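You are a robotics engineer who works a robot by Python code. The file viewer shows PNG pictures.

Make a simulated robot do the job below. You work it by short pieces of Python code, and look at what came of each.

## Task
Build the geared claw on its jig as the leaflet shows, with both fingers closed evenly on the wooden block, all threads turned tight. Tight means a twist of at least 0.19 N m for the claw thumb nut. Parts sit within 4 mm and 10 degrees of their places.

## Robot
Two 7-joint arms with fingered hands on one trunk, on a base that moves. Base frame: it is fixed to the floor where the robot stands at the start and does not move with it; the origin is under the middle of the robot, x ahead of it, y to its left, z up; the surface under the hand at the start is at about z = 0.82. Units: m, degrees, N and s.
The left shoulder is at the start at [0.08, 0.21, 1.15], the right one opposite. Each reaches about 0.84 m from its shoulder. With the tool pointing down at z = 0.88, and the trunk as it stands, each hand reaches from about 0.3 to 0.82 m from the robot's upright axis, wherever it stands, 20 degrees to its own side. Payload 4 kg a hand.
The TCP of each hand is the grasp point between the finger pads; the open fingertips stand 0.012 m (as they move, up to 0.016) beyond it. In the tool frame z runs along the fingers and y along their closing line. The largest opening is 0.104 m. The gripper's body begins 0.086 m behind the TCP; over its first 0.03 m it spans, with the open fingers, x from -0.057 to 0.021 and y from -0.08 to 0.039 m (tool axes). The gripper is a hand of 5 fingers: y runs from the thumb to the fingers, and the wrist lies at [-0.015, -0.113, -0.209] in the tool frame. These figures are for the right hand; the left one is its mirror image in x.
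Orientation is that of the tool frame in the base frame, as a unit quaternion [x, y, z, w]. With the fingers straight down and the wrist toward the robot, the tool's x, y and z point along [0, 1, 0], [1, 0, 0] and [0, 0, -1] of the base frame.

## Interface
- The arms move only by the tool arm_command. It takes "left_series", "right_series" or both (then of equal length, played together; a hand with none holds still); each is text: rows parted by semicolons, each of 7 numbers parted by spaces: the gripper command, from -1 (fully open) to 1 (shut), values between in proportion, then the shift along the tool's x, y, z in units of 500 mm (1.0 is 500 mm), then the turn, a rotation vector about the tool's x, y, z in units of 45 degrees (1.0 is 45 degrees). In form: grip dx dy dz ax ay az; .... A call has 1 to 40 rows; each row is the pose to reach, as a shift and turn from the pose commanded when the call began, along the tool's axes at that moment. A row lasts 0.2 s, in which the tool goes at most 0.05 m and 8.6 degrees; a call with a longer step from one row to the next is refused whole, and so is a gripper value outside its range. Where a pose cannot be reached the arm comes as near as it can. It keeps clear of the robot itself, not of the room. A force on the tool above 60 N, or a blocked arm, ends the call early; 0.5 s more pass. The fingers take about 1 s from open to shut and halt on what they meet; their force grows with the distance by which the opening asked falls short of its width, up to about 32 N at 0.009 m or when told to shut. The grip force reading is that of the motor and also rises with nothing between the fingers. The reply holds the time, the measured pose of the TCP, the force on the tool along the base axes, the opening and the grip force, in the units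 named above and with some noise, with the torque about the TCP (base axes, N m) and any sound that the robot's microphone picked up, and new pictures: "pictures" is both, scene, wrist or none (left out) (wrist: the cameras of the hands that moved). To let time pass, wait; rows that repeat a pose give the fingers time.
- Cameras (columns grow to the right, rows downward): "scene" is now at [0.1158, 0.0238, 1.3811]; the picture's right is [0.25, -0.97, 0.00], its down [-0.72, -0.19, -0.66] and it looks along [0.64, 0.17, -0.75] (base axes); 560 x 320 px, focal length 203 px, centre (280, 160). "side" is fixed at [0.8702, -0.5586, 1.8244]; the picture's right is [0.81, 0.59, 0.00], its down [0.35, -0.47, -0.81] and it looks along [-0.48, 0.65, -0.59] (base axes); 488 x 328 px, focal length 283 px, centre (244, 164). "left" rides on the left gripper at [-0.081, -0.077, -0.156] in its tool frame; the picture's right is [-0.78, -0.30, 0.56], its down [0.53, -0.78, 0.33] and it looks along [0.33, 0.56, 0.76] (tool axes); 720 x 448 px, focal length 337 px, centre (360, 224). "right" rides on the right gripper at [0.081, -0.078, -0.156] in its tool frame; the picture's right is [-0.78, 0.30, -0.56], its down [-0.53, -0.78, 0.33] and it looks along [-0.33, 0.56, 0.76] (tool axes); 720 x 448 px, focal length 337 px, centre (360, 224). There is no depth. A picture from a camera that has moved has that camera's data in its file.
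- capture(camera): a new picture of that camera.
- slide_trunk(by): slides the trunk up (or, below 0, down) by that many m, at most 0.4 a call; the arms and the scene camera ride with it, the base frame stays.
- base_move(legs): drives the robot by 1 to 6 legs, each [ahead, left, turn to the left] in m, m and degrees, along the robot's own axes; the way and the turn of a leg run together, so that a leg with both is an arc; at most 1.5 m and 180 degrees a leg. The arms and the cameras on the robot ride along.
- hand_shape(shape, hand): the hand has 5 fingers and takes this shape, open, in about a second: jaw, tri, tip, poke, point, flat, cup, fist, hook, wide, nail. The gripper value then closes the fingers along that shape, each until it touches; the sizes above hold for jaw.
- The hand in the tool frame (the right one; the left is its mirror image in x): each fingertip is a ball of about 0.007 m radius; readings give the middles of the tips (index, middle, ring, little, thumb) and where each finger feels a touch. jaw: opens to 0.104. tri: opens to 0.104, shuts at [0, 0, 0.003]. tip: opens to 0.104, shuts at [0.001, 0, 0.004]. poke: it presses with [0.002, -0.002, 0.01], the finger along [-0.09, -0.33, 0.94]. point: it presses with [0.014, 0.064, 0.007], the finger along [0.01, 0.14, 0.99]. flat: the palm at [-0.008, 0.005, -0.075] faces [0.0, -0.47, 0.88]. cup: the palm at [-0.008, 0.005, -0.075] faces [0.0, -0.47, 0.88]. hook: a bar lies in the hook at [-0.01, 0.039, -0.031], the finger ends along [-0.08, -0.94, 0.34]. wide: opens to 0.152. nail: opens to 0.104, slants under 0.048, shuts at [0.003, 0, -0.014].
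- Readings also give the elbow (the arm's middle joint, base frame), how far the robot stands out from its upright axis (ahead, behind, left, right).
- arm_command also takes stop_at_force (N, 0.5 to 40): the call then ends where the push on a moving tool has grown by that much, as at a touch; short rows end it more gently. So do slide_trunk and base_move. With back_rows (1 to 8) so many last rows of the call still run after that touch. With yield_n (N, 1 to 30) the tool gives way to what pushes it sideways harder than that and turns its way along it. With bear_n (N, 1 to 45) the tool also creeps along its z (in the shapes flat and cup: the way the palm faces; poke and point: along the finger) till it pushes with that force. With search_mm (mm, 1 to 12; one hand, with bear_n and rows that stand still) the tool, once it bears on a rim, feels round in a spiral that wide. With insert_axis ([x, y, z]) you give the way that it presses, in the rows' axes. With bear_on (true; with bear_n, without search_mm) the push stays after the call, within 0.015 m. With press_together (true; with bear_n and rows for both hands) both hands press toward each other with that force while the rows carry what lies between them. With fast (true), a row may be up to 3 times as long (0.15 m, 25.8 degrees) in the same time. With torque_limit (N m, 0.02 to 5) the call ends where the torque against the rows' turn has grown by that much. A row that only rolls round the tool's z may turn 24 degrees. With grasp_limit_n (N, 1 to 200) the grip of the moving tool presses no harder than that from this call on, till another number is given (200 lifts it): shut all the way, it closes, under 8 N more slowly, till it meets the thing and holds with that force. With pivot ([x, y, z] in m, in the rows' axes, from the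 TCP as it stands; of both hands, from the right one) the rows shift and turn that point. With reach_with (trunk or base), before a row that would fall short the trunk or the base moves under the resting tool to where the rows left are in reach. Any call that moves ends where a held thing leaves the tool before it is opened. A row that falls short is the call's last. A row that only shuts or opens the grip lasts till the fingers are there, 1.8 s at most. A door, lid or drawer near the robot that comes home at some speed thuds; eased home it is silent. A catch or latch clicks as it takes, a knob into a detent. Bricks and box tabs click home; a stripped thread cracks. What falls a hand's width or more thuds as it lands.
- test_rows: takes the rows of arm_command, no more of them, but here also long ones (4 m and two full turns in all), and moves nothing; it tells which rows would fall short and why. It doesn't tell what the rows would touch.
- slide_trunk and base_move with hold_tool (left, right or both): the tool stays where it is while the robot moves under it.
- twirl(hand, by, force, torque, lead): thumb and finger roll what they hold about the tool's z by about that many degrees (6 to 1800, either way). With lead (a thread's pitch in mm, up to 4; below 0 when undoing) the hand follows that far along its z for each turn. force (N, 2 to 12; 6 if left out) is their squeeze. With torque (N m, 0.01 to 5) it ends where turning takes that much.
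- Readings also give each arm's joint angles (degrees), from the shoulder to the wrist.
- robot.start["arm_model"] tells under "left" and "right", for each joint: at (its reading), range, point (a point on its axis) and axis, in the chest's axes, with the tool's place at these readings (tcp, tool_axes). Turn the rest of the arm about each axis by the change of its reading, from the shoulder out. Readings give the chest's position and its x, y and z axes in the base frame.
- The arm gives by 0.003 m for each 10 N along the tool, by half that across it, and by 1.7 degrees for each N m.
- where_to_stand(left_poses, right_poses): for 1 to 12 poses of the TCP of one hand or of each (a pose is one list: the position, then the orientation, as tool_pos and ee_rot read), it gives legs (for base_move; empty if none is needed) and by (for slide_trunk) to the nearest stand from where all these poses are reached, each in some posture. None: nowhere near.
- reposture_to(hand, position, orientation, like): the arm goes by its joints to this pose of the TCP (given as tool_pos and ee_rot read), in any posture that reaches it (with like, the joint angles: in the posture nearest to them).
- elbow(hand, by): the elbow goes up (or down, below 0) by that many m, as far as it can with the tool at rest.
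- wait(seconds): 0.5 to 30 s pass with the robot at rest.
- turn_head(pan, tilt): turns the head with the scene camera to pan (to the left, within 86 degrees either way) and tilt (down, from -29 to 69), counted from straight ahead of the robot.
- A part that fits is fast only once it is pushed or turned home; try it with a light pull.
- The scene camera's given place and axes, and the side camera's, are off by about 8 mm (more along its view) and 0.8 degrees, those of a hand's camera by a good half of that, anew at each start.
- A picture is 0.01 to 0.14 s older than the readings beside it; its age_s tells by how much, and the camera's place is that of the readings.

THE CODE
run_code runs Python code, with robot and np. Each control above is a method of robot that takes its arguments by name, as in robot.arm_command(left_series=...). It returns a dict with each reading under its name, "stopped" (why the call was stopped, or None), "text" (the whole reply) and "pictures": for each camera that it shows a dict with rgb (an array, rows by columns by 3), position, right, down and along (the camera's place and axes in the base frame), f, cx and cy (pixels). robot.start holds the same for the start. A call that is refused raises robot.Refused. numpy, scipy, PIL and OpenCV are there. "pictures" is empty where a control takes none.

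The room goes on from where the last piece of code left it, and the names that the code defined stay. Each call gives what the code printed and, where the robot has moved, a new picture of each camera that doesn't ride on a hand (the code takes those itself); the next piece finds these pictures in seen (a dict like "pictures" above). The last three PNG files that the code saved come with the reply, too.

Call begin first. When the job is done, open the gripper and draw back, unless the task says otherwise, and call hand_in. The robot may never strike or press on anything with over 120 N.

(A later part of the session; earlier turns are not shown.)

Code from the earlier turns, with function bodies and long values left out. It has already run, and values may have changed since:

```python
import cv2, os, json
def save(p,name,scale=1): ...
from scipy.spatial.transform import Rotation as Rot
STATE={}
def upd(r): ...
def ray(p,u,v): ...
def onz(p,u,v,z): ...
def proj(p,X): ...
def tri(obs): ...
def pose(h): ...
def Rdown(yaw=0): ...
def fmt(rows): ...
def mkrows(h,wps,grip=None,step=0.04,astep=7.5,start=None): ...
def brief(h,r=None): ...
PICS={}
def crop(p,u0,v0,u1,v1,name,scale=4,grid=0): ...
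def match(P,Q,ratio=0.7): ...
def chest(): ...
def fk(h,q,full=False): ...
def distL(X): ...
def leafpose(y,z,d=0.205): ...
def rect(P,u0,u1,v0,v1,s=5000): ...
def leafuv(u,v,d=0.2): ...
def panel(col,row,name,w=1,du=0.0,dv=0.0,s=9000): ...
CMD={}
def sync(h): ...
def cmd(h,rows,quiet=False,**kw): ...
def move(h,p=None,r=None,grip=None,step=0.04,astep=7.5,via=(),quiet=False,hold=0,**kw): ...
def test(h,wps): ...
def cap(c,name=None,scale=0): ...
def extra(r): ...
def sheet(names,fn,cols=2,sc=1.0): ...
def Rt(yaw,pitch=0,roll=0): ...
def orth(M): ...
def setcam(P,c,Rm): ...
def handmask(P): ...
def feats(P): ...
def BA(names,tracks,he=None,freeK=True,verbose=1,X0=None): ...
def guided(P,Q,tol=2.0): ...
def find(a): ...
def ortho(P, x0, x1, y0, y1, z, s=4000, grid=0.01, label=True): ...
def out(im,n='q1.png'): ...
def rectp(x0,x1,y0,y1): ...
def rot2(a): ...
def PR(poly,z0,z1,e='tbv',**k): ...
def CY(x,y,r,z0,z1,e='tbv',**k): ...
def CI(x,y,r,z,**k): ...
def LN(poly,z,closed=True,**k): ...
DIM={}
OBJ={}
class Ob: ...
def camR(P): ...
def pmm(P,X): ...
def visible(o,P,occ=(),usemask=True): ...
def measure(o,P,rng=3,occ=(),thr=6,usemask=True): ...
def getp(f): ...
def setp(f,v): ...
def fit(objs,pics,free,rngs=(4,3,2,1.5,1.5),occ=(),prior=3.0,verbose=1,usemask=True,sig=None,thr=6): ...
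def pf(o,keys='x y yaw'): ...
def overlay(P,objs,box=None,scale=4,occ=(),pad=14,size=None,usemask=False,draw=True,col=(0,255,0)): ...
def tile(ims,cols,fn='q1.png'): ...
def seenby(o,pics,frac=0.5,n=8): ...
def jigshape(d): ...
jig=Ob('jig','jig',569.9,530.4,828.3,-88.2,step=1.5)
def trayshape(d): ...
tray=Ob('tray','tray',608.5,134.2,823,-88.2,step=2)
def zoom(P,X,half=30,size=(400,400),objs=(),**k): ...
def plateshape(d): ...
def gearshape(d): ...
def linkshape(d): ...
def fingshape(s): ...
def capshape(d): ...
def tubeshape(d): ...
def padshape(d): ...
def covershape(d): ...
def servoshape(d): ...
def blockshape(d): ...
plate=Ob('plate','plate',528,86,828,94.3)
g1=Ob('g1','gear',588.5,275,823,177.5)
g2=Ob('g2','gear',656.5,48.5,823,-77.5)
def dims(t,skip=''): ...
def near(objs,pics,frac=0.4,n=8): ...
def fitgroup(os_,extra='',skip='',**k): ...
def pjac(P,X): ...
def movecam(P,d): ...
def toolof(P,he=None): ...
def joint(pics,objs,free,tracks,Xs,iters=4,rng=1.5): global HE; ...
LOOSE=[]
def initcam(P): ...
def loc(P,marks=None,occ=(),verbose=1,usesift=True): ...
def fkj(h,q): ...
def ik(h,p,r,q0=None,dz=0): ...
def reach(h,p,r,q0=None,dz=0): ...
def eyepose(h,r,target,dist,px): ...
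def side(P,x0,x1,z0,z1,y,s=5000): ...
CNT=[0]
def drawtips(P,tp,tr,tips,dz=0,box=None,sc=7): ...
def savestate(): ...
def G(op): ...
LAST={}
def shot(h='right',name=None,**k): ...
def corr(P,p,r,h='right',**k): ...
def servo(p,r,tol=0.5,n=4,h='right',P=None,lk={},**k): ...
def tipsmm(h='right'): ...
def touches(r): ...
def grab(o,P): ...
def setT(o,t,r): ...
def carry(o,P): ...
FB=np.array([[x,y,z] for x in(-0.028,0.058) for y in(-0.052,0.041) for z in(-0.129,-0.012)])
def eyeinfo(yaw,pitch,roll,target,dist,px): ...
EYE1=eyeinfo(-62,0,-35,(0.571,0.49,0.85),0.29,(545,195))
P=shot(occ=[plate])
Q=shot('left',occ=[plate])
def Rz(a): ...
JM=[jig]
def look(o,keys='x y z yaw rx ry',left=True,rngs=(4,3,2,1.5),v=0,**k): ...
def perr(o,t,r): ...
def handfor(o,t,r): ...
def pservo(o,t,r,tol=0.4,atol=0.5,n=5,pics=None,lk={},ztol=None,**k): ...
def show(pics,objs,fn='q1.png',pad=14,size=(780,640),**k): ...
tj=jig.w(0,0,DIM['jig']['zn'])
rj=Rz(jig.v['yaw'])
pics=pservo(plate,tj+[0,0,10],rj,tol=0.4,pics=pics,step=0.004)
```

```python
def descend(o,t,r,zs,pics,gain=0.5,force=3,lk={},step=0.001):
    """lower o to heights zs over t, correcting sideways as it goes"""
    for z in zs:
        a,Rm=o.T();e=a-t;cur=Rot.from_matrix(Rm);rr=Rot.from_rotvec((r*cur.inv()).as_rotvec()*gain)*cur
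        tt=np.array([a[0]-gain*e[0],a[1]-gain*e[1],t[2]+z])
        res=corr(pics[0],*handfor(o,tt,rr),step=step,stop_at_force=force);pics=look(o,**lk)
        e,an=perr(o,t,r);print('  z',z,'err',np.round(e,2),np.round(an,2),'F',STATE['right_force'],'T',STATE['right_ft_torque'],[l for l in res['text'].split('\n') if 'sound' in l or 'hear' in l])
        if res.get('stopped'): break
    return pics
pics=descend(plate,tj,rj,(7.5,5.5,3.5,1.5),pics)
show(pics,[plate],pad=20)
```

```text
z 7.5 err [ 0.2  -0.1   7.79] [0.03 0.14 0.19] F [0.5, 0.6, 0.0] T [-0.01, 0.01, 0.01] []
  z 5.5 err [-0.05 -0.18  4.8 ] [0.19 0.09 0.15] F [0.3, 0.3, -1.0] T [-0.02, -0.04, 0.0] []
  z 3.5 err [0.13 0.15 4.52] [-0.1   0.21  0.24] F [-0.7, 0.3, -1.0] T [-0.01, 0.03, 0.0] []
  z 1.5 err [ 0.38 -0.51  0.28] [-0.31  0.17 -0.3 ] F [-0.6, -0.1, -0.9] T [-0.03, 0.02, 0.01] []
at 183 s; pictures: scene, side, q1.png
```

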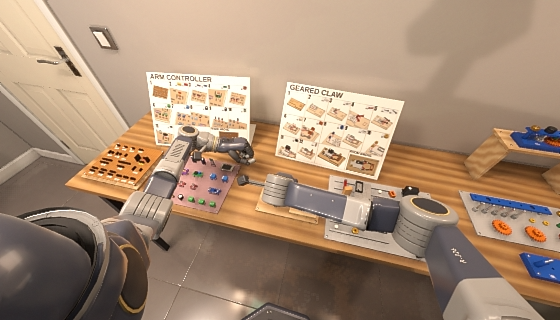

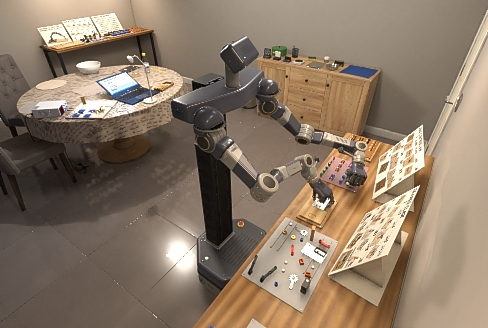

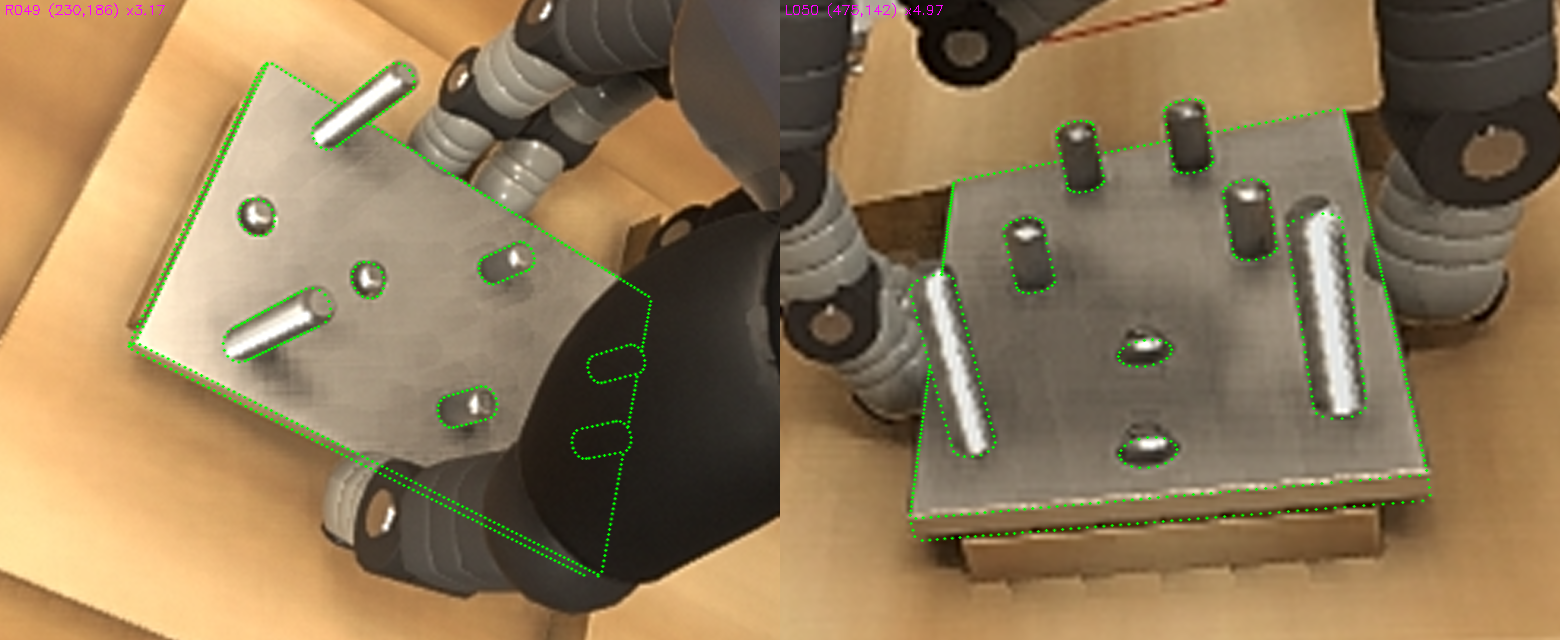

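```python
def down(d,force=4,step=0.0005,**k):
    r=move('right',CMD['right'][0]+[0,0,-d/1000],step=step,stop_at_force=force,**k);
    for l in r['text'].split('\n'):
        if 'sound' in l or 'hear' in l: print(l)
    return r
r=down(4,5);pics=look(plate);print(perr(plate,tj,rj),touches(r),pics[0]['vp'])
r=move('right',grip=G(76),hold=3);
pics=look(plate);print(perr(plate,tj,rj))
move('right',CMD['right'][0]+[0,0,0.045],step=0.01,hold=1)
P=shot(occ=[plate],marks=JM+[tray]);Q=shot('left',marks=JM,occ=[plate])
fit([plate],[P,Q],pf(plate,'x y z yaw rx ry'));print(perr(plate,tj,rj))
show([P,Q],[plate],pad=30)
```

```text
R t=185 p=[0.5706 0.4913 0.8418] yaw=1.0 z=[ 0.001  0.047 -0.999] F=[-0.2, -1.6, 3.5] T=[0.0, 0.03, -0.04] op=0.0538 gf=11.9
(array([ 0.178 , -0.1977, -0.5707]), array([-0.3003,  0.1647, -0.296 ])) ['right_touch: [[0.0092, 0.0284, 0.0038], [-0.0097, 0.029, 0.0041], -, -, [0.0001, -0.0308, 0.0027]]'] [0.5714 0.4921 0.8429]
R t=187 p=[0.5708 0.4911 0.8421] yaw=1.0 z=[ 0.001  0.047 -0.999] F=[-0.3, -0.4, -0.7] T=[-0.04, -0.01, -0.01] op=0.0776 gf=0.0
(array([ 0.38  , -0.1227, -0.5199]), array([-0.2676,  0.2405, -0.3728]))
R t=189 p=[0.5718 0.491  0.8845] yaw=1.0 z=[-0.     0.045 -0.999] F=[0.5, 0.0, -1.2] T=[-0.01, 0.01, 0.01] op=0.0776 gf=0.0
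loc R055: edges 423 (0.07) pts 881 (0.15) tool=[571.44 491.26 885.89] sd=[0.04 0.06 0.1 ] | -meas [-0.4  0.3  1.4] [-0.02 -0.05  0.09] | -cmd [-1.6  0.2  0.2] [0.04 0.49 0.08]
loc L056: edges 778 (0.16) pts 114 (0.39) tool=[655.95 616.1  885.61] sd=[0.1  0.13 0.15] | -meas [-0.5 -0.4  0.3] [-0.01  0.02  0.1 ] | -cmd [ 1.7  0.  -2. ] [ 0.1  -0.07  0.02]
n=1084 med=0.29 | plate.x=570.35(0.04) plate.y=530.59(0.05) plate.z=837.28(0.07) plate.yaw=-88.61(0.05) plate.rx=-0.29(0.08) plate.ry=0.01(0.12)
(array([ 0.4976, -0.1722, -0.4034]), array([-0.2882,  0.0059, -0.4135]))
at 189 s; pictures: scene, side, q1.png
```

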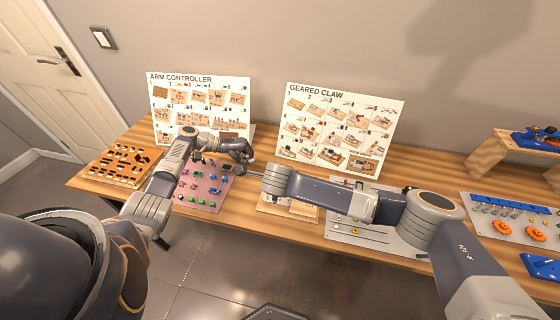

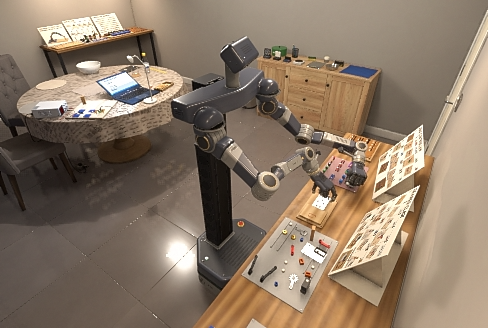

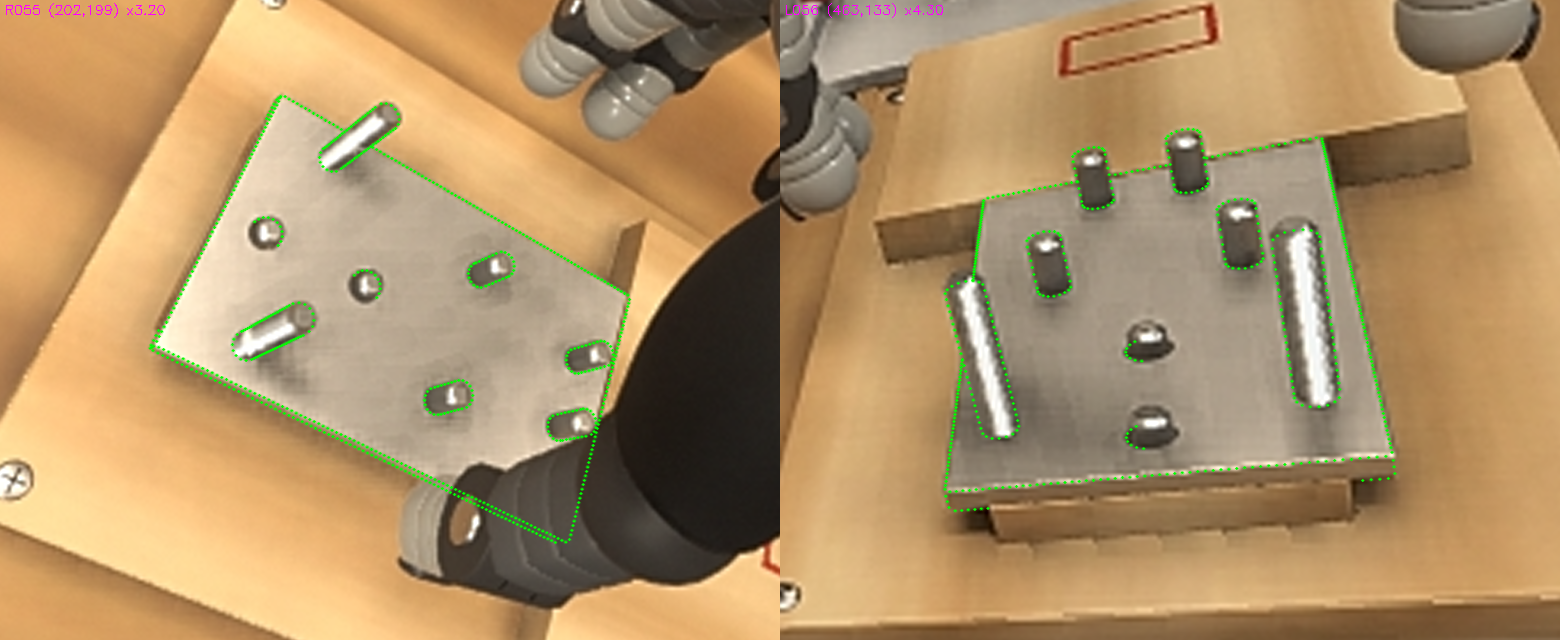

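```python
plate.v.update(rx=0,ry=0);fit([plate],[P,Q],pf(plate,'x y z yaw'));JM.append(plate);LOOSE.append(plate);savestate()
move('right',CMD['right'][0]+[0,-0.05,0.07],Rdown(20),quiet=True)
def scan(h,lst,dys=(0,0.06,0.12,0.18),dx=0,q0=None,dz=0):
    for p,r_,nm in lst:
        s=''
        for dy in dys:
            a=ik(h,np.array(p)/1000-[dx,dy,0],r_,q0 or [40,60,-80,90,50,-70,10],dz);s+=' | %3s %s'%(int(a[3]) if a[1]<0.003 and a[2]<1 else '--',np.round(a[0][[0,2,6]]).astype(int))
        print(nm,s)
scan('right',[((562,275,838),Rdown(86),'g1 pick'),((545,465,855),Rdown(137),'near gear cross'),((661,31,842),Rdown(-77),'g2 pick'),((600,470,860),Rdown(-45),'far gear'),((675,200,838),Rdown(87),'cover'),((591,160,840),Rdown(-64),'k1'),((550,440,855),Rdown(47),'near link'),((487,10,838),Rdown(14),'f2')])
scan('left',[(EYE1[0]*1000,EYE1[1],'eye')],q0=STATE['left_joint angles'])
print(STATE['stands out'],STATE['robot x, y, heading'])
```

```text
n=1081 med=0.30 | plate.x=570.37(0.04) plate.y=530.68(0.05) plate.z=837.49(0.06) plate.yaw=-88.62(0.05)
g1 pick  |  45 [ 42 -80 -61] |  42 [ 50 -82 -69] |  39 [ 56 -82 -77] |  36 [ 59 -82 -86]
near gear cross  |  29 [ -9 -70 -98] |  29 [  3 -78 -99] |  28 [  14  -83 -101] |  26 [  23  -87 -106]
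g2 pick  |  20 [ 27 -49  88] |  25 [ 35 -52  84] |  31 [ 40 -53  79] |  38 [ 43 -52  74]
far gear  |  18 [-24 -81 116] |  18 [-11 -93 120] |  17 [  2 -95 120] |  11 [  8 -62  91]
cover  |  34 [ 25 -62 -87] |  28 [ 28 -62 -95] |  16 [  28  -57 -106] |  -- [  24  -40 -121]
k1  |  20 [-23  11  69] |  22 [ 0 -8 65] |  25 [ 20 -22  61] |  29 [ 35 -30  57]
near link  |  51 [ 16 -72  13] |  50 [ 30 -76   3] |  49 [ 44 -78  -7] |  47 [ 56 -80 -18]
f2  |  15 [  91 -124   10] |  11 [  95 -120  -20] |  26 [ 62 -10 -62] |  27 [ 67 -12 -67]
eye  |  28 [ 42 -44 -83] |  34 [ 41 -44 -77] |  40 [ 36 -43 -71] |  46 [ 29 -40 -67]
[0.633, 0.27, 0.508, 0.336] [0.0874, 0.3768, -0.7]
at 190 s; pictures: scene, side
```

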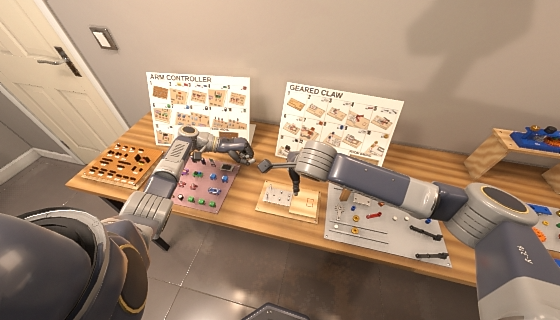

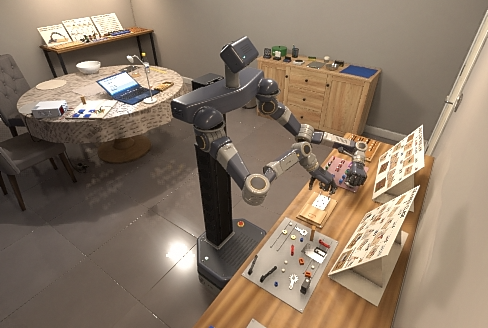

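```python
lib7=r'''
def handballs(op,shape='tip'):
    u=(op-11)/46.4;I=lambda a,b:np.array(a)*(1-u)+np.array(b)*u;B=[]
    def chain(x,pts,nm):
        for a,b in zip(pts[:-1],pts[1:]):
            for s in np.linspace(0,1,5):
                p=np.array(a)*(1-s)+np.array(b)*s;xx=x[0]+(x[1]-x[0])*np.clip(-p[1]/80,0,1);B.append((xx,p[0],p[1],p[2],nm))
    idx=[I((12.5,3.6,6.8),(36,3.9,6.8)),I((26,-7.5,7),(45,-7,7)),I((34,-32,8),(47.5,-33,8)),(32,-78,10)]
    chain((0,10) if shape=='tip' else (8.5,10),idx,'index')
    chain((0,5),[I((-13.5,3.3,7.7),(-37,3.4,7.7)),I((-22,-14,9),(-43.5,-16.5,9)),I((-33,-47,10),(-43,-52,10)),(-26,-90,16)],'thumb')
    if shape=='tri': chain((-8.5,-10),idx,'middle')
    else: chain((-10,-10),[(-4.5,-47,7),(2,-32,8),(30,-32,8),(30,-78,10)],'middle')
    chain((-25,-27),[(-7,-55,7),(0,-35,8),(29,-34,8),(29,-78,10)],'ring');chain((-38,-44),[(-8,-61,7),(0,-42,8),(25,-44,8),(25,-80,10)],'little')
    for x in(-45,-25,-5,10):
        for y,z in((20,-85),(0,-92),(-25,-105),(-50,-125)): B.append((x,y,z,14,'palm'))
    return np.array([b[:4] for b in B]),[b[4] for b in B]
def sdist(o,X):
    t,Rm=o.T();Y=(X-t)@Rm;D=np.full(len(X),1e9)
    for h in o.shapes():
        if h['k']=='cy': d=np.linalg.norm(Y[:,:2]-h['c'],axis=1)-h['r']
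        elif h['k']=='pr':
            q=h['poly'];e=np.roll(q,-1,0)-q;w=Y[:,None,:2]-q;s=np.clip((w*e).sum(2)/(e*e).sum(1),0,1);d=np.linalg.norm(w-s[...,None]*e,axis=2).min(1)
            d=np.where(((e[:,0]*w[...,1]-e[:,1]*w[...,0])>0).all(1),-d,d)
        else: continue
        dz=np.maximum(h['z0']-Y[:,2],Y[:,2]-h['z1']);D=np.minimum(D,np.where((d>0)|(dz>0),np.hypot(np.maximum(d,0),np.maximum(dz,0)),np.maximum(d,dz)))
    return D
def clear(p,r,op,objs=None,shape='tip',lim=10,skip=()):
    B,nm=handballs(op,shape);X=np.array(p)+r.apply(B[:,:3]);s=[]
    for o in (objs or [o for o in OBJ.values() if not o.name.startswith('_')]):
        if o in skip: continue
        d=sdist(o,X)-B[:,3];i=d.argmin()
        if d[i]<lim: s.append('%s:%s %.1f'%(o.name,nm[i],d[i]))
    print('clear',np.round(p,1),'op',op,'|',', '.join(s))
'''
exec(lib7)
ZT=825.4
for X in(23,26):
    pg=g1.w(X,0,0);pg[2]=ZT+13.2
    for op in(10,18): clear(pg,Rdown(g1.v['yaw']-90),op)
pg=g2.w(18.5,0,0);pg[2]=ZT+17.5;clear(pg,Rdown(g2.v['yaw']),56)
upd(robot.hand_shape(shape='tip',hand='right'))
pg=g1.w(25,0,0);rg_=Rdown(g1.v['yaw']-90)
move('right',(pg[0]/1000-0.01,pg[1]/1000,0.93),rg_,grip=G(18),hold=1,via=[((0.55,0.36,0.96),Rdown(50))])
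P=shot();print(tipsmm());out(overlay(P,[g1],(0,0,720,448),2))
```

```text
clear [563.9 275.7 838.6] op 10 | tray:thumb 2.5, g1:index 1.1, block:little 5.3
clear [563.9 275.7 838.6] op 18 | tray:thumb 2.5, g1:thumb 4.3, block:little 5.3
clear [560.9 275.9 838.6] op 10 | tray:thumb 2.5, g1:index 1.1, block:little 8.2
clear [560.9 275.9 838.6] op 18 | tray:thumb 2.5, g1:index 4.9, block:little 8.2
clear [661.   30.8 842.9] op 56 | tray:thumb 6.7, g2:thumb 0.8
R t=194 p=[0.5525 0.2764 0.9306] yaw=86.6 z=[-0.006  0.002 -1.   ] F=[-0.3, 0.1, 0.3] T=[0.02, -0.01, -0.01] op=0.0159 gf=0.0
loc R057: edges 2521 (0.15) pts 58 (0.23) tool=[552.57 276.38 930.07] sd=[0.05 0.06 0.11] | -meas [ 0.1 -0.  -0.5] [-0.01  0.02 -0.12] | -cmd [0.6 0.6 0.1] [0.12 0.36 0.04]
[[-0.1, 16.1, 4.0], [-8.8, -2.4, -46.4], [0.3, -18.0, 2.7]]
at 193 s; pictures: scene, side, q1.png
```

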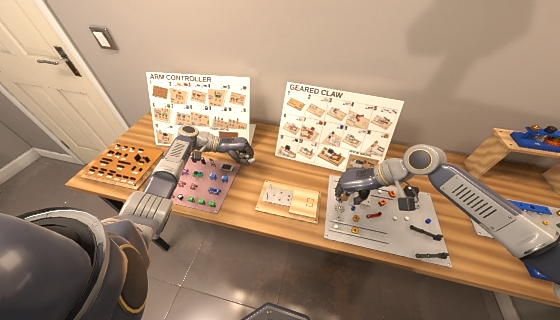

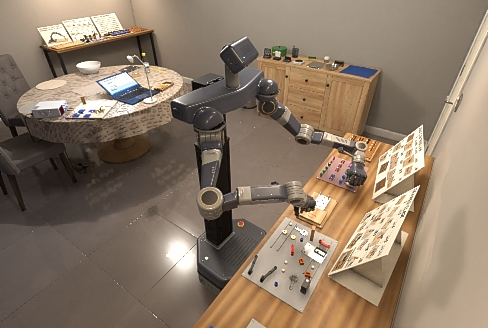

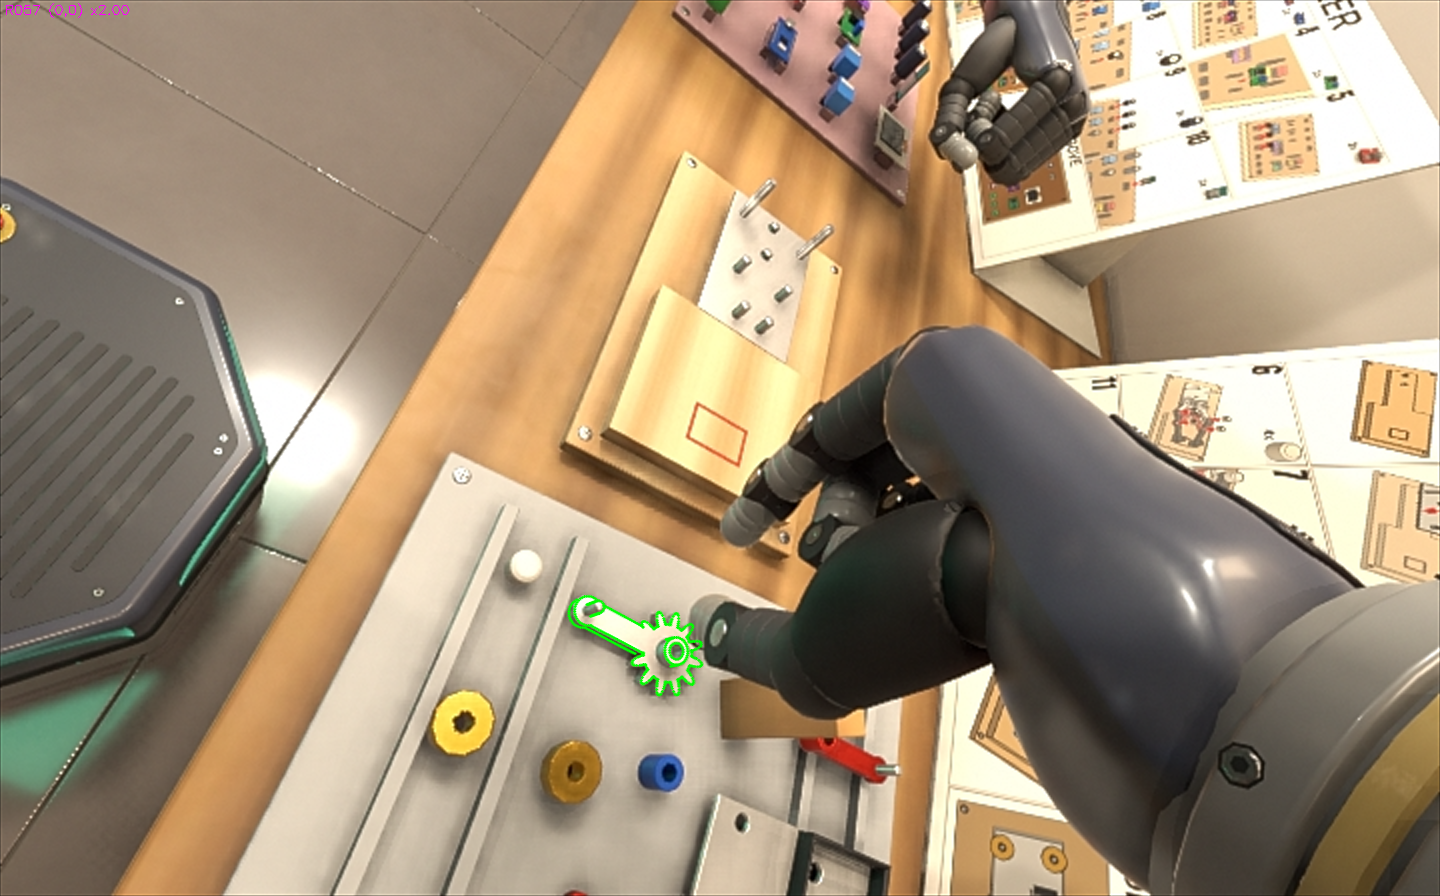

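```python
def approach(pg,rg,zs=(30,8),P=None,tol=0.6,lk={}):
    pg=np.array(pg,float)
    for i,z in enumerate(zs):
        P=servo(pg+[0,0,z],rg,tol=max(tol,z/15),P=P,n=3,step=0.008 if z>10 else 0.003,stop_at_force=3,lk=lk)
    return P
pg=g1.w(25,0,0);pg[2]=ZT+13.2
P=approach(pg,rg_,(40,12,3),P)
r=down(5,1.5);P=shot();print(touches(r),tipsmm())
out(overlay(P,[g1],size=(900,700),pad=50))
```

```text
servo 1 err [-0.99  0.95 -0.05] [ 0.17  0.03 -0.01] F [0.4, 0.1, 0.5]
servo 2 err [-0.12  0.55  0.22] [0.15 0.15 0.03] F [0.9, 0.3, 0.3]
servo 2 err [ 0.14  0.43 -0.61] [-0.02  0.15 -0.03] F [0.1, 1.1, -1.0]
R t=203 p=[0.5615 0.2747 0.839 ] yaw=86.4 z=[-0.004 -0.002 -1.   ] F=[0.1, 0.1, 0.0] T=[0.0, 0.0, 0.03] op=0.0159 gf=0.1 STOP: stopped in row 8 (right hand): the force on the tool changed by as much as was asked; the commanded pose now lies on the row's line, as far along as the tool got
loc R064: edges 2236 (0.21) pts 41 (0.48) tool=[561.82 275.45 838.94] sd=[0.03 0.04 0.08] | -meas [ 0.3  0.8 -0.1] [ 0.1  -0.08 -0.08] | -cmd [ 0.3  0.8 -0.1] [ 0.1  -0.08 -0.08]
[] [[-0.1, 16.1, 4.0], [-8.8, -2.4, -46.4], [0.3, -18.0, 2.7]]
at 203 s; pictures: scene, side, q1.png
```

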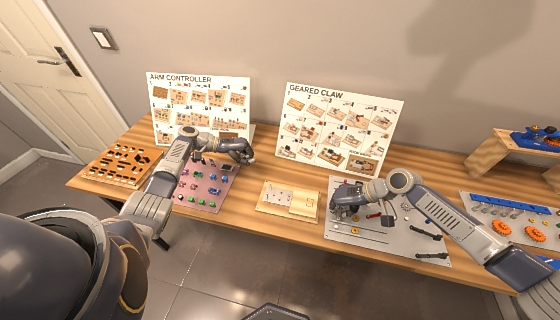

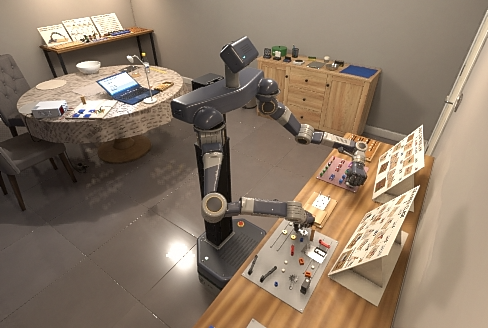

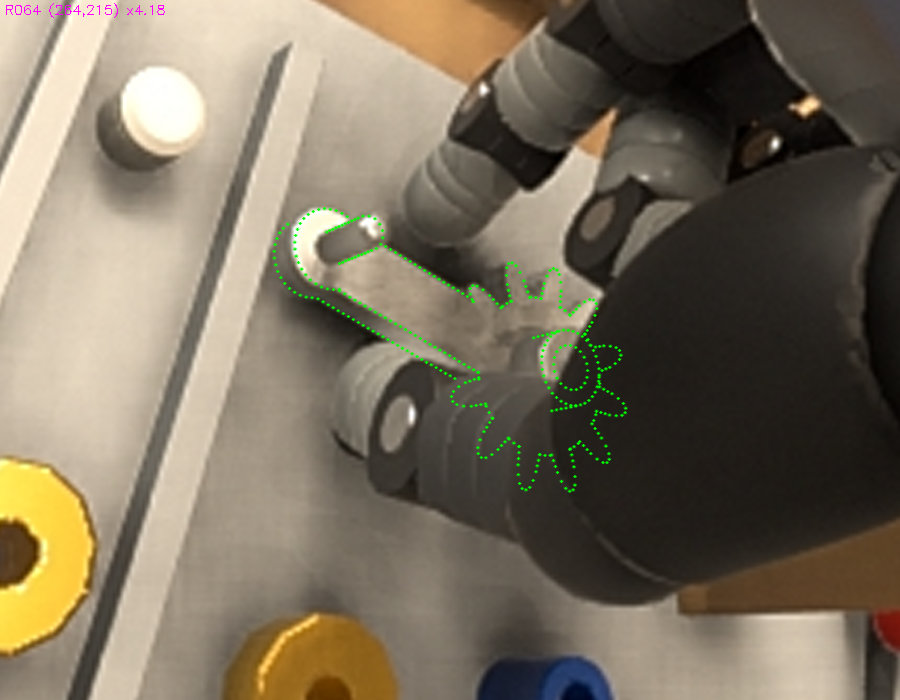

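```python
_vis0=visible
def handmask(P):
    m=np.ones((448,720),np.uint8)
    if P['cam']=='right': poly=[(440,160),(500,155),(720,285),(720,448),(535,448),(490,350),(440,385),(400,380),(385,340),(410,285),(440,250)] if P.get('shape') in('tip','tri') else [(378,150),(500,155),(720,285),(720,448),(535,448),(490,350),(440,400),(335,410),(335,310),(378,240)]
    elif P.get('shape')=='fist': poly=[(0,255),(60,255),(235,142),(290,148),(400,205),(402,265),(365,322),(262,325),(235,390),(180,448),(0,448)]
    else: poly=[(720-x,y) for x,y in[(378,150),(500,155),(720,285),(720,448),(535,448),(490,350),(440,400),(335,410),(335,310),(378,240)]]
    cv2.fillPoly(m,[np.array(poly,np.int32)],0);return m
def visible(o,P,occ=(),usemask=True):
    X,T,I,uv,k=_vis0(o,P,occ,usemask)
    if 'rh' in P and len(k):
        p,r,op,shp=P['rh']
        if P['cam']=='right': p,r=toolof(P)
        B=handballs(op*1000+2,shp)[0];C=p*1000+r.apply(B[:,:3]);cam=P['position']*1000;D=X[k]-cam;L=np.linalg.norm(D,axis=1);D/=L[:,None]
        s=D@(C-cam).T;d2=((C-cam)**2).sum(1)-s**2
        k=k[~((d2<(B[:,3]+1.0)**2)&(s<L[:,None])).any(1)]
    return X,T,I,uv,k
def shot(h='right',name=None,**k):
    CNT[0]+=1;P=cap(h,name or '%s%03d'%(h[0].upper(),CNT[0]));P['rh']=(*pose('right'),STATE['right_opening'],STATE['right_shape']);P['mask']=handmask(P);loc(P,**k);LAST[h]=P
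    for n in list(PICS)[40:-40]: 
        for key in('fl','de','kp'): PICS[n].pop(key,None)
    return P
def pinch(o,lim=8,bear=None,keys='x y yaw'):
    if o in LOOSE: LOOSE.remove(o)
    r=move('right',grip=1,hold=2,grasp_limit_n=lim,**({'bear_n':bear} if bear else {}));print(tipsmm(),touches(r))
    P=shot(occ=[o]);fit([o],[P],pf(o,keys),occ=LOOSE);grab(o,P);return P
def lift(o,d=6,keys='x y z yaw rx ry',**k):
    r=move('right',CMD['right'][0]+[0,0,d/1000],step=0.003,hold=2);print(tipsmm(),touches(r))
    P=shot(occ=[o]);carry(o,P);im1=overlay(P,[o],size=(780,640),pad=30,usemask=True)
    fit([o],[P],pf(o,keys),sig=dict(z=0.7,rx=4,ry=4),**k);grab(o,P)
    tile([im1,overlay(P,[o],size=(780,640),pad=30,usemask=True)],2);return P
P=pinch(g1,6,bear=2)
P=lift(g1,7)
```

```text
R t=204 p=[0.561  0.2748 0.8413] yaw=86.4 z=[-0.004 -0.002 -1.   ] F=[-0.4, -0.4, 4.0] T=[-0.03, 0.02, -0.03] op=0.0002 gf=6.0
[[1.8, 4.4, 4.1], [-8.5, -3.2, -55.3], [0.0, -6.0, 3.2]] []
loc R065: edges 2500 (0.20) pts 45 (0.46) tool=[560.98 275.02 841.96] sd=[0.03 0.04 0.07] | -meas [-0.   0.2  0.7] [ 0.11 -0.12 -0.1 ] | -cmd [-0.   0.2  0.7] [ 0.11 -0.12 -0.1 ]
n=99 med=0.22 | g1.x=588.87(0.12) g1.y=276.15(0.20) g1.yaw=179.61(0.32)
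in hand [-27.79   2.9   16.28] x-axis angle -3.26 tilt [ 0.12 -0.01]
R t=206 p=[0.5617 0.2756 0.8467] yaw=86.6 z=[-0.004 -0.002 -1.   ] F=[0.3, 0.4, 0.3] T=[-0.02, -0.04, -0.03] op=0.0002 gf=6.9
[[1.8, 4.4, 4.1], [-8.3, -1.9, -59.8], [0.0, -6.0, 3.2]] []
loc R066: edges 2598 (0.20) pts 46 (0.38) tool=[561.95 275.51 847.52] sd=[0.03 0.04 0.07] | -meas [ 0.3 -0.1  0.8] [ 0.07 -0.09 -0.16] | -cmd [ 1.   0.7 -0.8] [ 0.07 -0.09 -0.04]
n=85 med=0.42 | g1.x=590.65(0.57) g1.y=276.97(0.39) g1.z=831.17(0.65) g1.yaw=180.19(0.40) g1.rx=-3.78(1.99) g1.ry=-3.90(0.99)
in hand [-28.58   3.27  16.28] x-axis angle -3.91 tilt [4.26 3.48]
at 206 s; pictures: scene, side, q1.png
```

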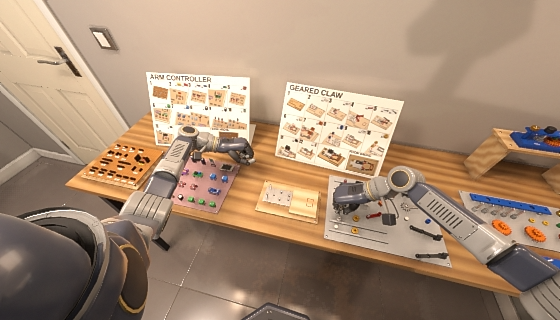

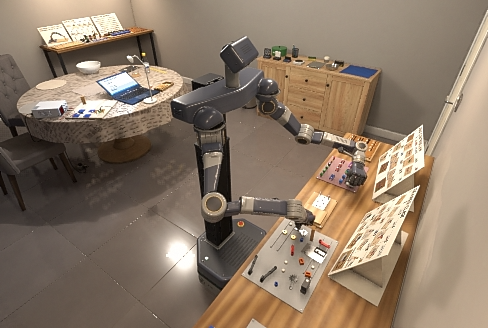

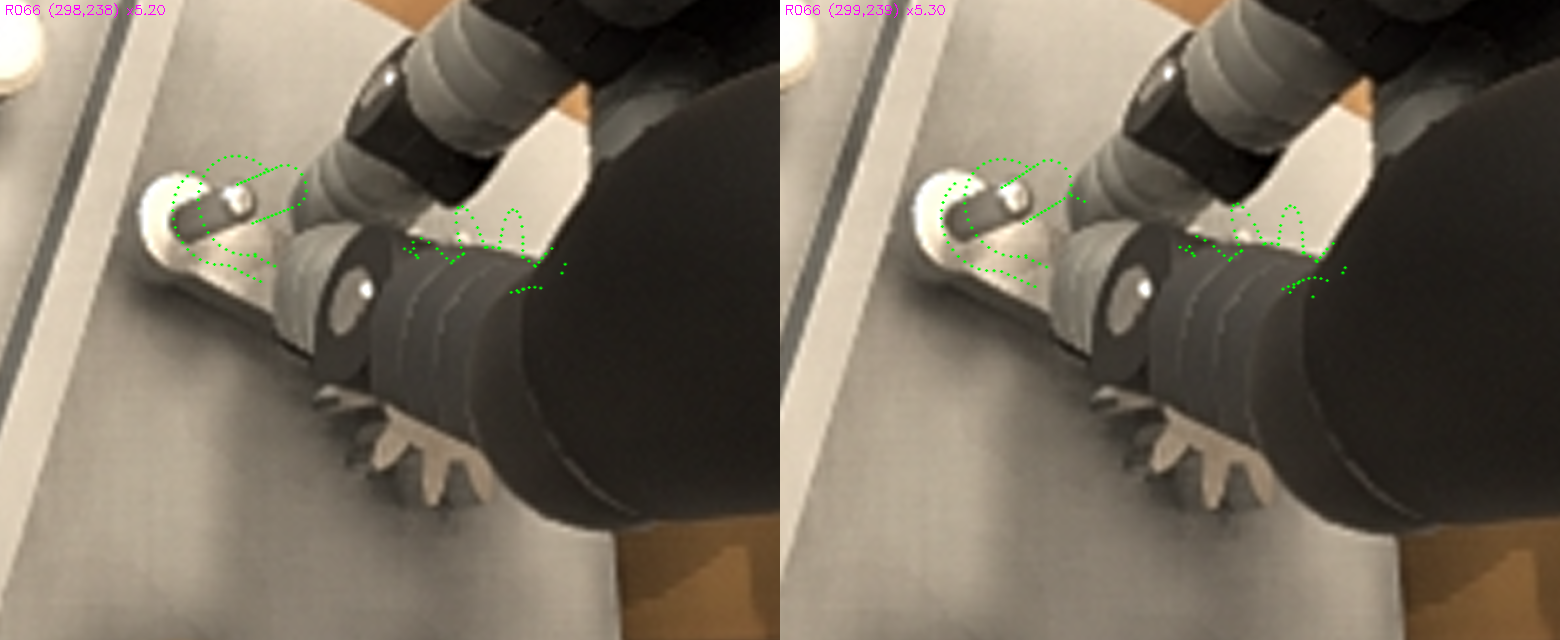

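```python
move('right',CMD['right'][0]+[-0.005,0,0.03],grip=G(18),step=0.01,hold=2,quiet=True)
g1.v.update(x=587,y=274.3,z=825.6,yaw=176.4,rx=0,ry=0)
P=shot(occ=[g1]);fit([g1],[P],pf(g1),rngs=(6,4,3,2,1.5));out(overlay(P,[g1],size=(700,600),pad=30,usemask=True))
old=dict(g1.v)
g1.v.update(x=582,y=279,yaw=137)
pg=g1.w(18.5,0,0);pg[2]=ZT+17.5;clear(pg,Rdown(137),56);print(g1.w(40,0,0))
g1.v.update(x=578,y=276,yaw=125)
pg=g1.w(18.5,0,0);pg[2]=ZT+17.5;clear(pg,Rdown(125),56);print(g1.w(40,0,0))
g1.v.update(old)
pg=g1.w(40,0,0);pg[2]=ZT+17.5;clear(pg,Rdown(g1.v['yaw']-90),14)
```

```text
loc R067: edges 2667 (0.18) pts 38 (0.34) tool=[557.42 274.15 876.9 ] sd=[0.03 0.04 0.08] | -meas [ 1.6 -0.6 -0.5] [ 0.03 -0.14 -0.05] | -cmd [ 1.4 -0.7 -1.4] [ 0.03 -0.14 -0.05]
n=158 med=0.12 | g1.x=586.33(0.09) g1.y=273.13(0.14) g1.yaw=178.53(0.26)
clear [568.5 291.6 842.9] op 56 | tray:thumb 6.7, g1:thumb 0.4
[552.7459 306.2799 825.6   ]
clear [567.4 291.2 842.9] op 56 | tray:thumb 6.7, g1:thumb 0.4
[555.0569 308.7661 825.6   ]
clear [546.3 274.2 842.9] op 14 | tray:thumb 3.4, g1:index 4.5
at 207 s; pictures: scene, side, q1.png
```

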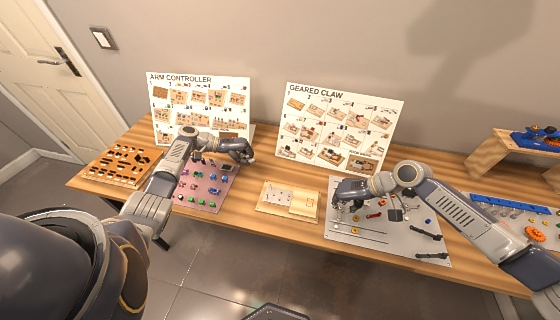

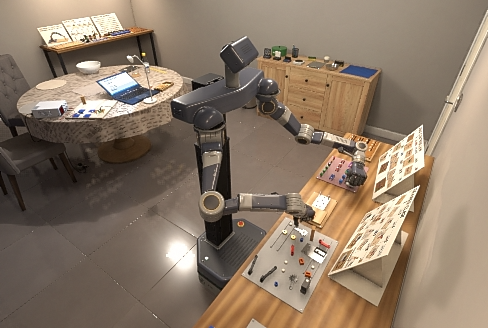

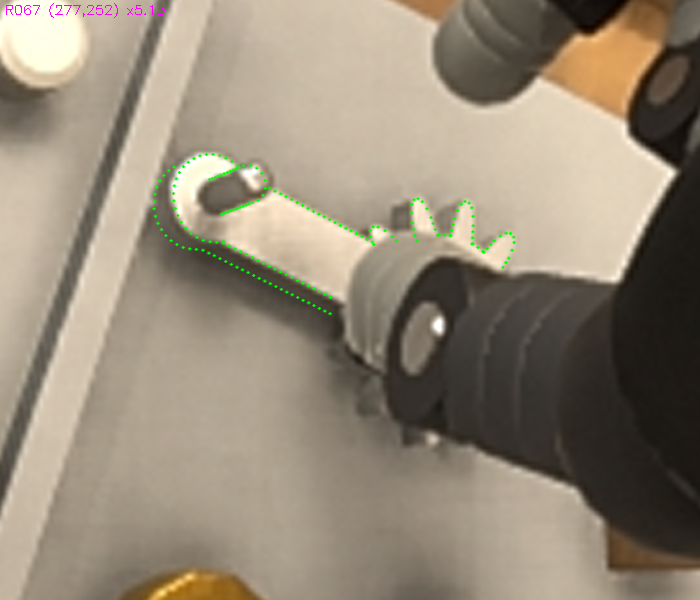

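```python
pg=g1.w(40,0,0);pg[2]=ZT+17.3;rg_=Rdown(g1.v['yaw']-90)
move('right',grip=G(16),hold=1,quiet=True)
P=approach(pg,rg_,(20,5,0),P)
P=pinch(g1,4)
c=g1.w(0,0,0)/1000;cp,cr=CMD['right']
wps=[(c+Rz(-a).apply(cp-c)+np.array([-0.003,0.004,0])*a/42,Rz(-a)*cr) for a in np.arange(3,43,3)]
r=move('right',*wps[-1],via=wps[:-1],hold=1,stop_at_force=4);print(touches(r))
P=shot(occ=[g1]);carry(g1,P);g1.v.update(z=825.6,rx=0,ry=0);im1=overlay(P,[g1],size=(700,600),pad=30,usemask=True)
fit([g1],[P],pf(g1),rngs=(8,6,4,3,2,1.5));tile([im1,overlay(P,[g1],size=(700,600),pad=30,usemask=True)],2)
```

```text
servo 2 err [ 0.81  0.42 -0.84] [-0.09  0.3  -0.11] F [-0.8, 0.4, -0.1]
servo 2 err [ 0.33 -0.36 -0.24] [ 0.1  -0.06 -0.12] F [0.0, 0.5, -0.6]
servo 2 err [ 0.35 -0.1   0.36] [-0.45 -0.05 -0.1 ] F [0.4, 1.2, -0.7]
R t=217 p=[0.5463 0.2741 0.8431] yaw=88.5 z=[ 0.002 -0.008 -1.   ] F=[0.1, 0.5, 1.5] T=[0.03, 0.01, 0.02] op=0.0000 gf=4.0
[[0.8, 7.6, 5.6], [-8.4, -3.3, -53.2], [-0.2, -8.1, 2.2]] ['right_touch: [[0.0, 0.0016, 0.0047], -, -, -, [0.0004, -0.0025, 0.0045]]']
loc R076: edges 2292 (0.21) pts 40 (0.54) tool=[546.77 274.2  843.38] sd=[0.04 0.05 0.08] | -meas [0.5 0.1 0.3] [ 0.05  0.03 -0.1 ] | -cmd [ 0.6  2.1 -0.7] [-0.04 -0.   -0.02]
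n=36 med=0.43 | g1.x=587.35(0.18) g1.y=274.86(0.52) g1.yaw=179.82(0.79)
in hand [-40.52   1.91  17.82] x-axis angle -1.41 tilt [-0.09 -0.41]
R t=220 p=[0.5525 0.305  0.8422] yaw=46.2 z=[ 0.003  0.001 -1.   ] F=[-0.9, -0.1, 3.0] T=[0.03, 0.01, 0.0] op=0.0000 gf=3.8
['right_touch: [[0.0, 0.003, 0.006], -, -, -, [-0.0013, -0.0021, 0.0039]]']
loc R077: edges 1758 (0.27) pts 604 (0.16) tool=[552.11 305.46 842.72] sd=[0.05 0.03 0.07] | -meas [-0.4  0.5  0.5] [0.02 0.09 0.11] | -cmd [ 0.2  1.1 -1.3] [ 0.4  -0.25 -0.12]
n=29 med=0.45 | g1.x=586.62(0.40) g1.y=279.67(0.39) g1.yaw=140.37(0.82)
at 220 s; pictures: scene, side, q1.png
```

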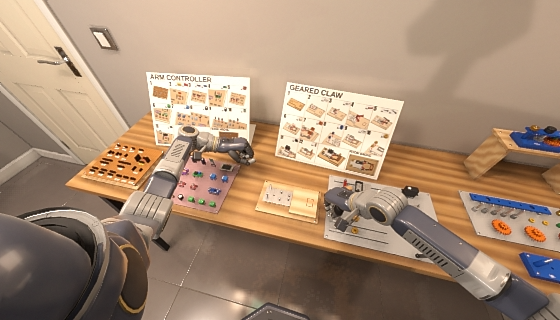

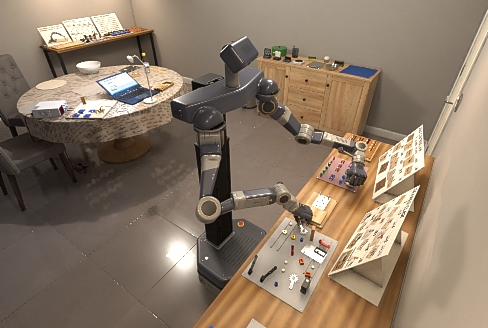

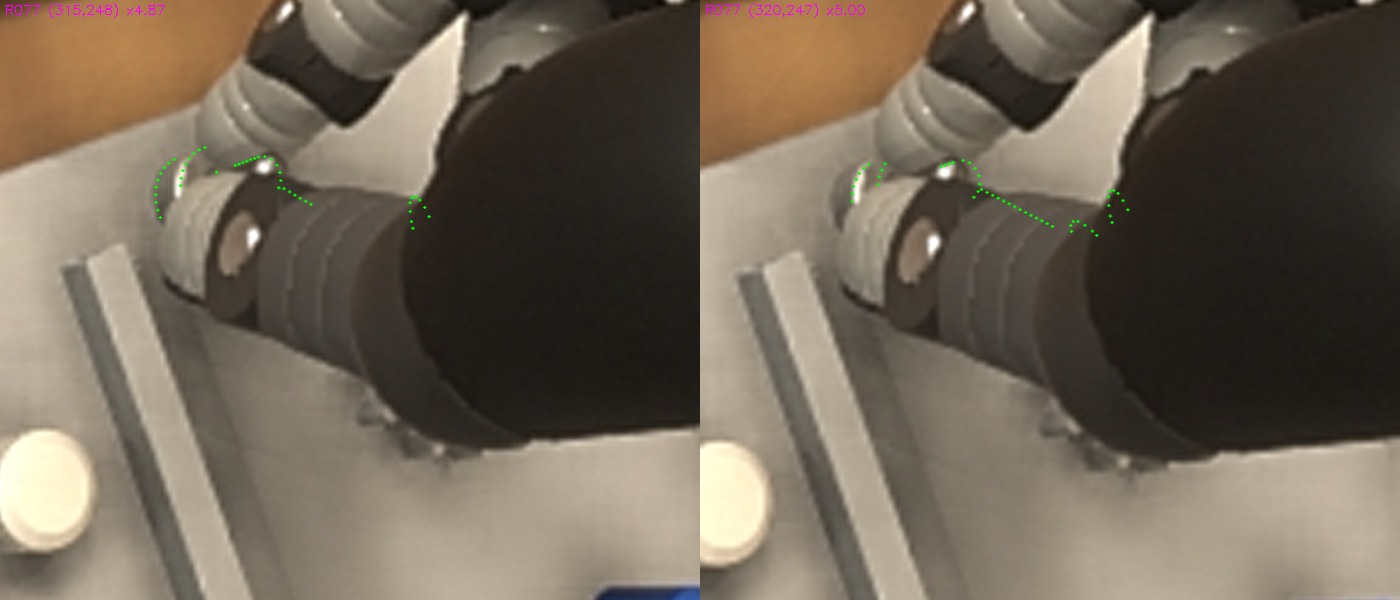

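```python
move('right',grip=G(16),hold=2,quiet=True)
move('right',CMD['right'][0]+[0,0,0.04],step=0.01,quiet=True)
move('right',(0.562,0.297,0.93),quiet=True)
move('right',(0.562,0.297,0.925),Rdown(138),grip=G(56),hold=1)
g1.v.update(x=583.5,y=278,yaw=138)
P=shot(occ=[g1]);fit([g1],[P],pf(g1),rngs=(6,4,3,2,1.5));out(overlay(P,[g1],size=(700,600),pad=30,usemask=True))
pg=g1.w(18.5,0,0);pg[2]=ZT+17.5;rg_=Rdown(g1.v['yaw']);clear(pg,rg_,56);print(tipsmm())
```

```text
R t=228 p=[0.5606 0.2972 0.9229] yaw=138.1 z=[ 0.002  0.005 -1.   ] F=[0.1, -0.2, 0.1] T=[-0.03, 0.03, -0.02] op=0.0551 gf=0.1
loc R078: edges 1751 (0.16) pts 0 (0.00) tool=[562.12 298.04 923.9 ] sd=[0.09 0.08 0.09] | -meas [1.5 0.8 1. ] [0.03 0.05 0.07] | -cmd [ 0.1  1.  -1.1] [ 0.34 -0.07  0.12]
n=363 med=0.31 | g1.x=582.38(0.06) g1.y=278.55(0.06) g1.yaw=137.32(0.14)
clear [568.8 291.1 842.9] op 56 | tray:thumb 6.7, g1:thumb 0.4
[[-0.3, 35.0, 3.8], [-9.1, -4.2, -47.0], [-0.2, -35.3, 2.9]]
at 227 s; pictures: scene, side, q1.png
```

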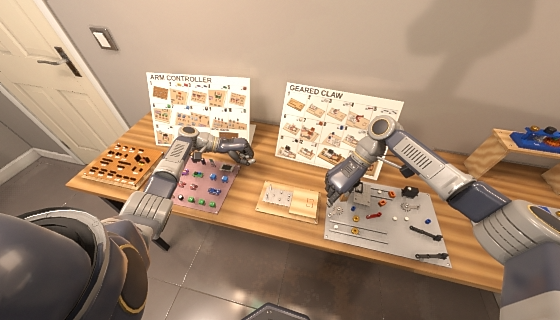

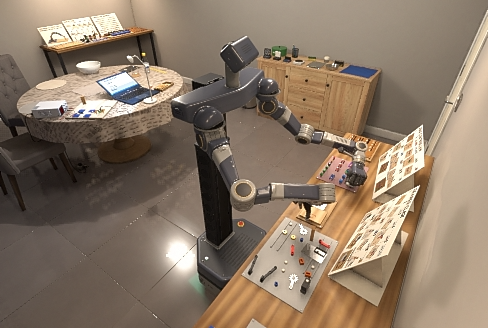

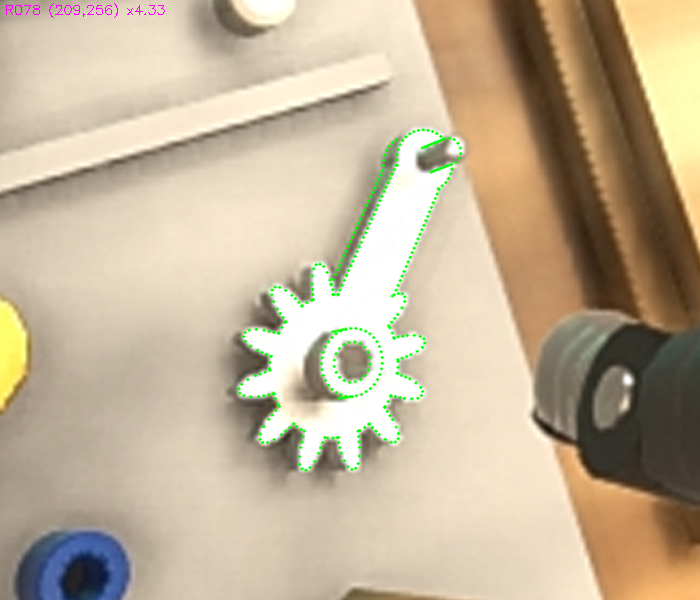

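```python
P=approach(pg,rg_,(40,14,4),P,lk=dict(occ=[g1]))
r=down(6,1.5);P=shot(occ=[g1]);print(touches(r),tipsmm(),P['vp'][2]*1000-ZT)
out(overlay(P,[g1],size=(900,700),pad=40,usemask=True))
```

```text
servo 1 err [0.69 0.3  0.29] [-0.32 -0.1   0.07] F [0.7, 0.7, 0.0]
servo 1 err [-0.54 -0.04  0.54] [0.19 0.09 0.08] F [0.0, 0.1, -0.8]
servo 2 err [ 0.52 -0.5   0.53] [ 0.12 -0.33  0.11] F [-0.4, -0.3, -0.5]
R t=237 p=[0.5677 0.2911 0.8415] yaw=137.3 z=[ 0.006  0.001 -1.   ] F=[0.3, -0.3, -0.1] T=[-0.03, 0.0, -0.04] op=0.0552 gf=0.0
loc R084: edges 1308 (0.22) pts 0 (0.00) tool=[568.49 291.11 841.77] sd=[0.03 0.04 0.08] | -meas [0.8 0.  0.3] [0.07 0.02 0.09] | -cmd [ 0.   1.7 -0.1] [ 0.3  -0.17 -0.05]
['right_touch: [-, -, -, -, [-0.0033, -0.0353, 0.0104]]'] [[-0.3, 35.0, 3.8], [-9.1, -4.2, -47.0], [-0.2, -35.3, 2.9]] 16.368514085089032
at 237 s; pictures: scene, side, q1.png
```

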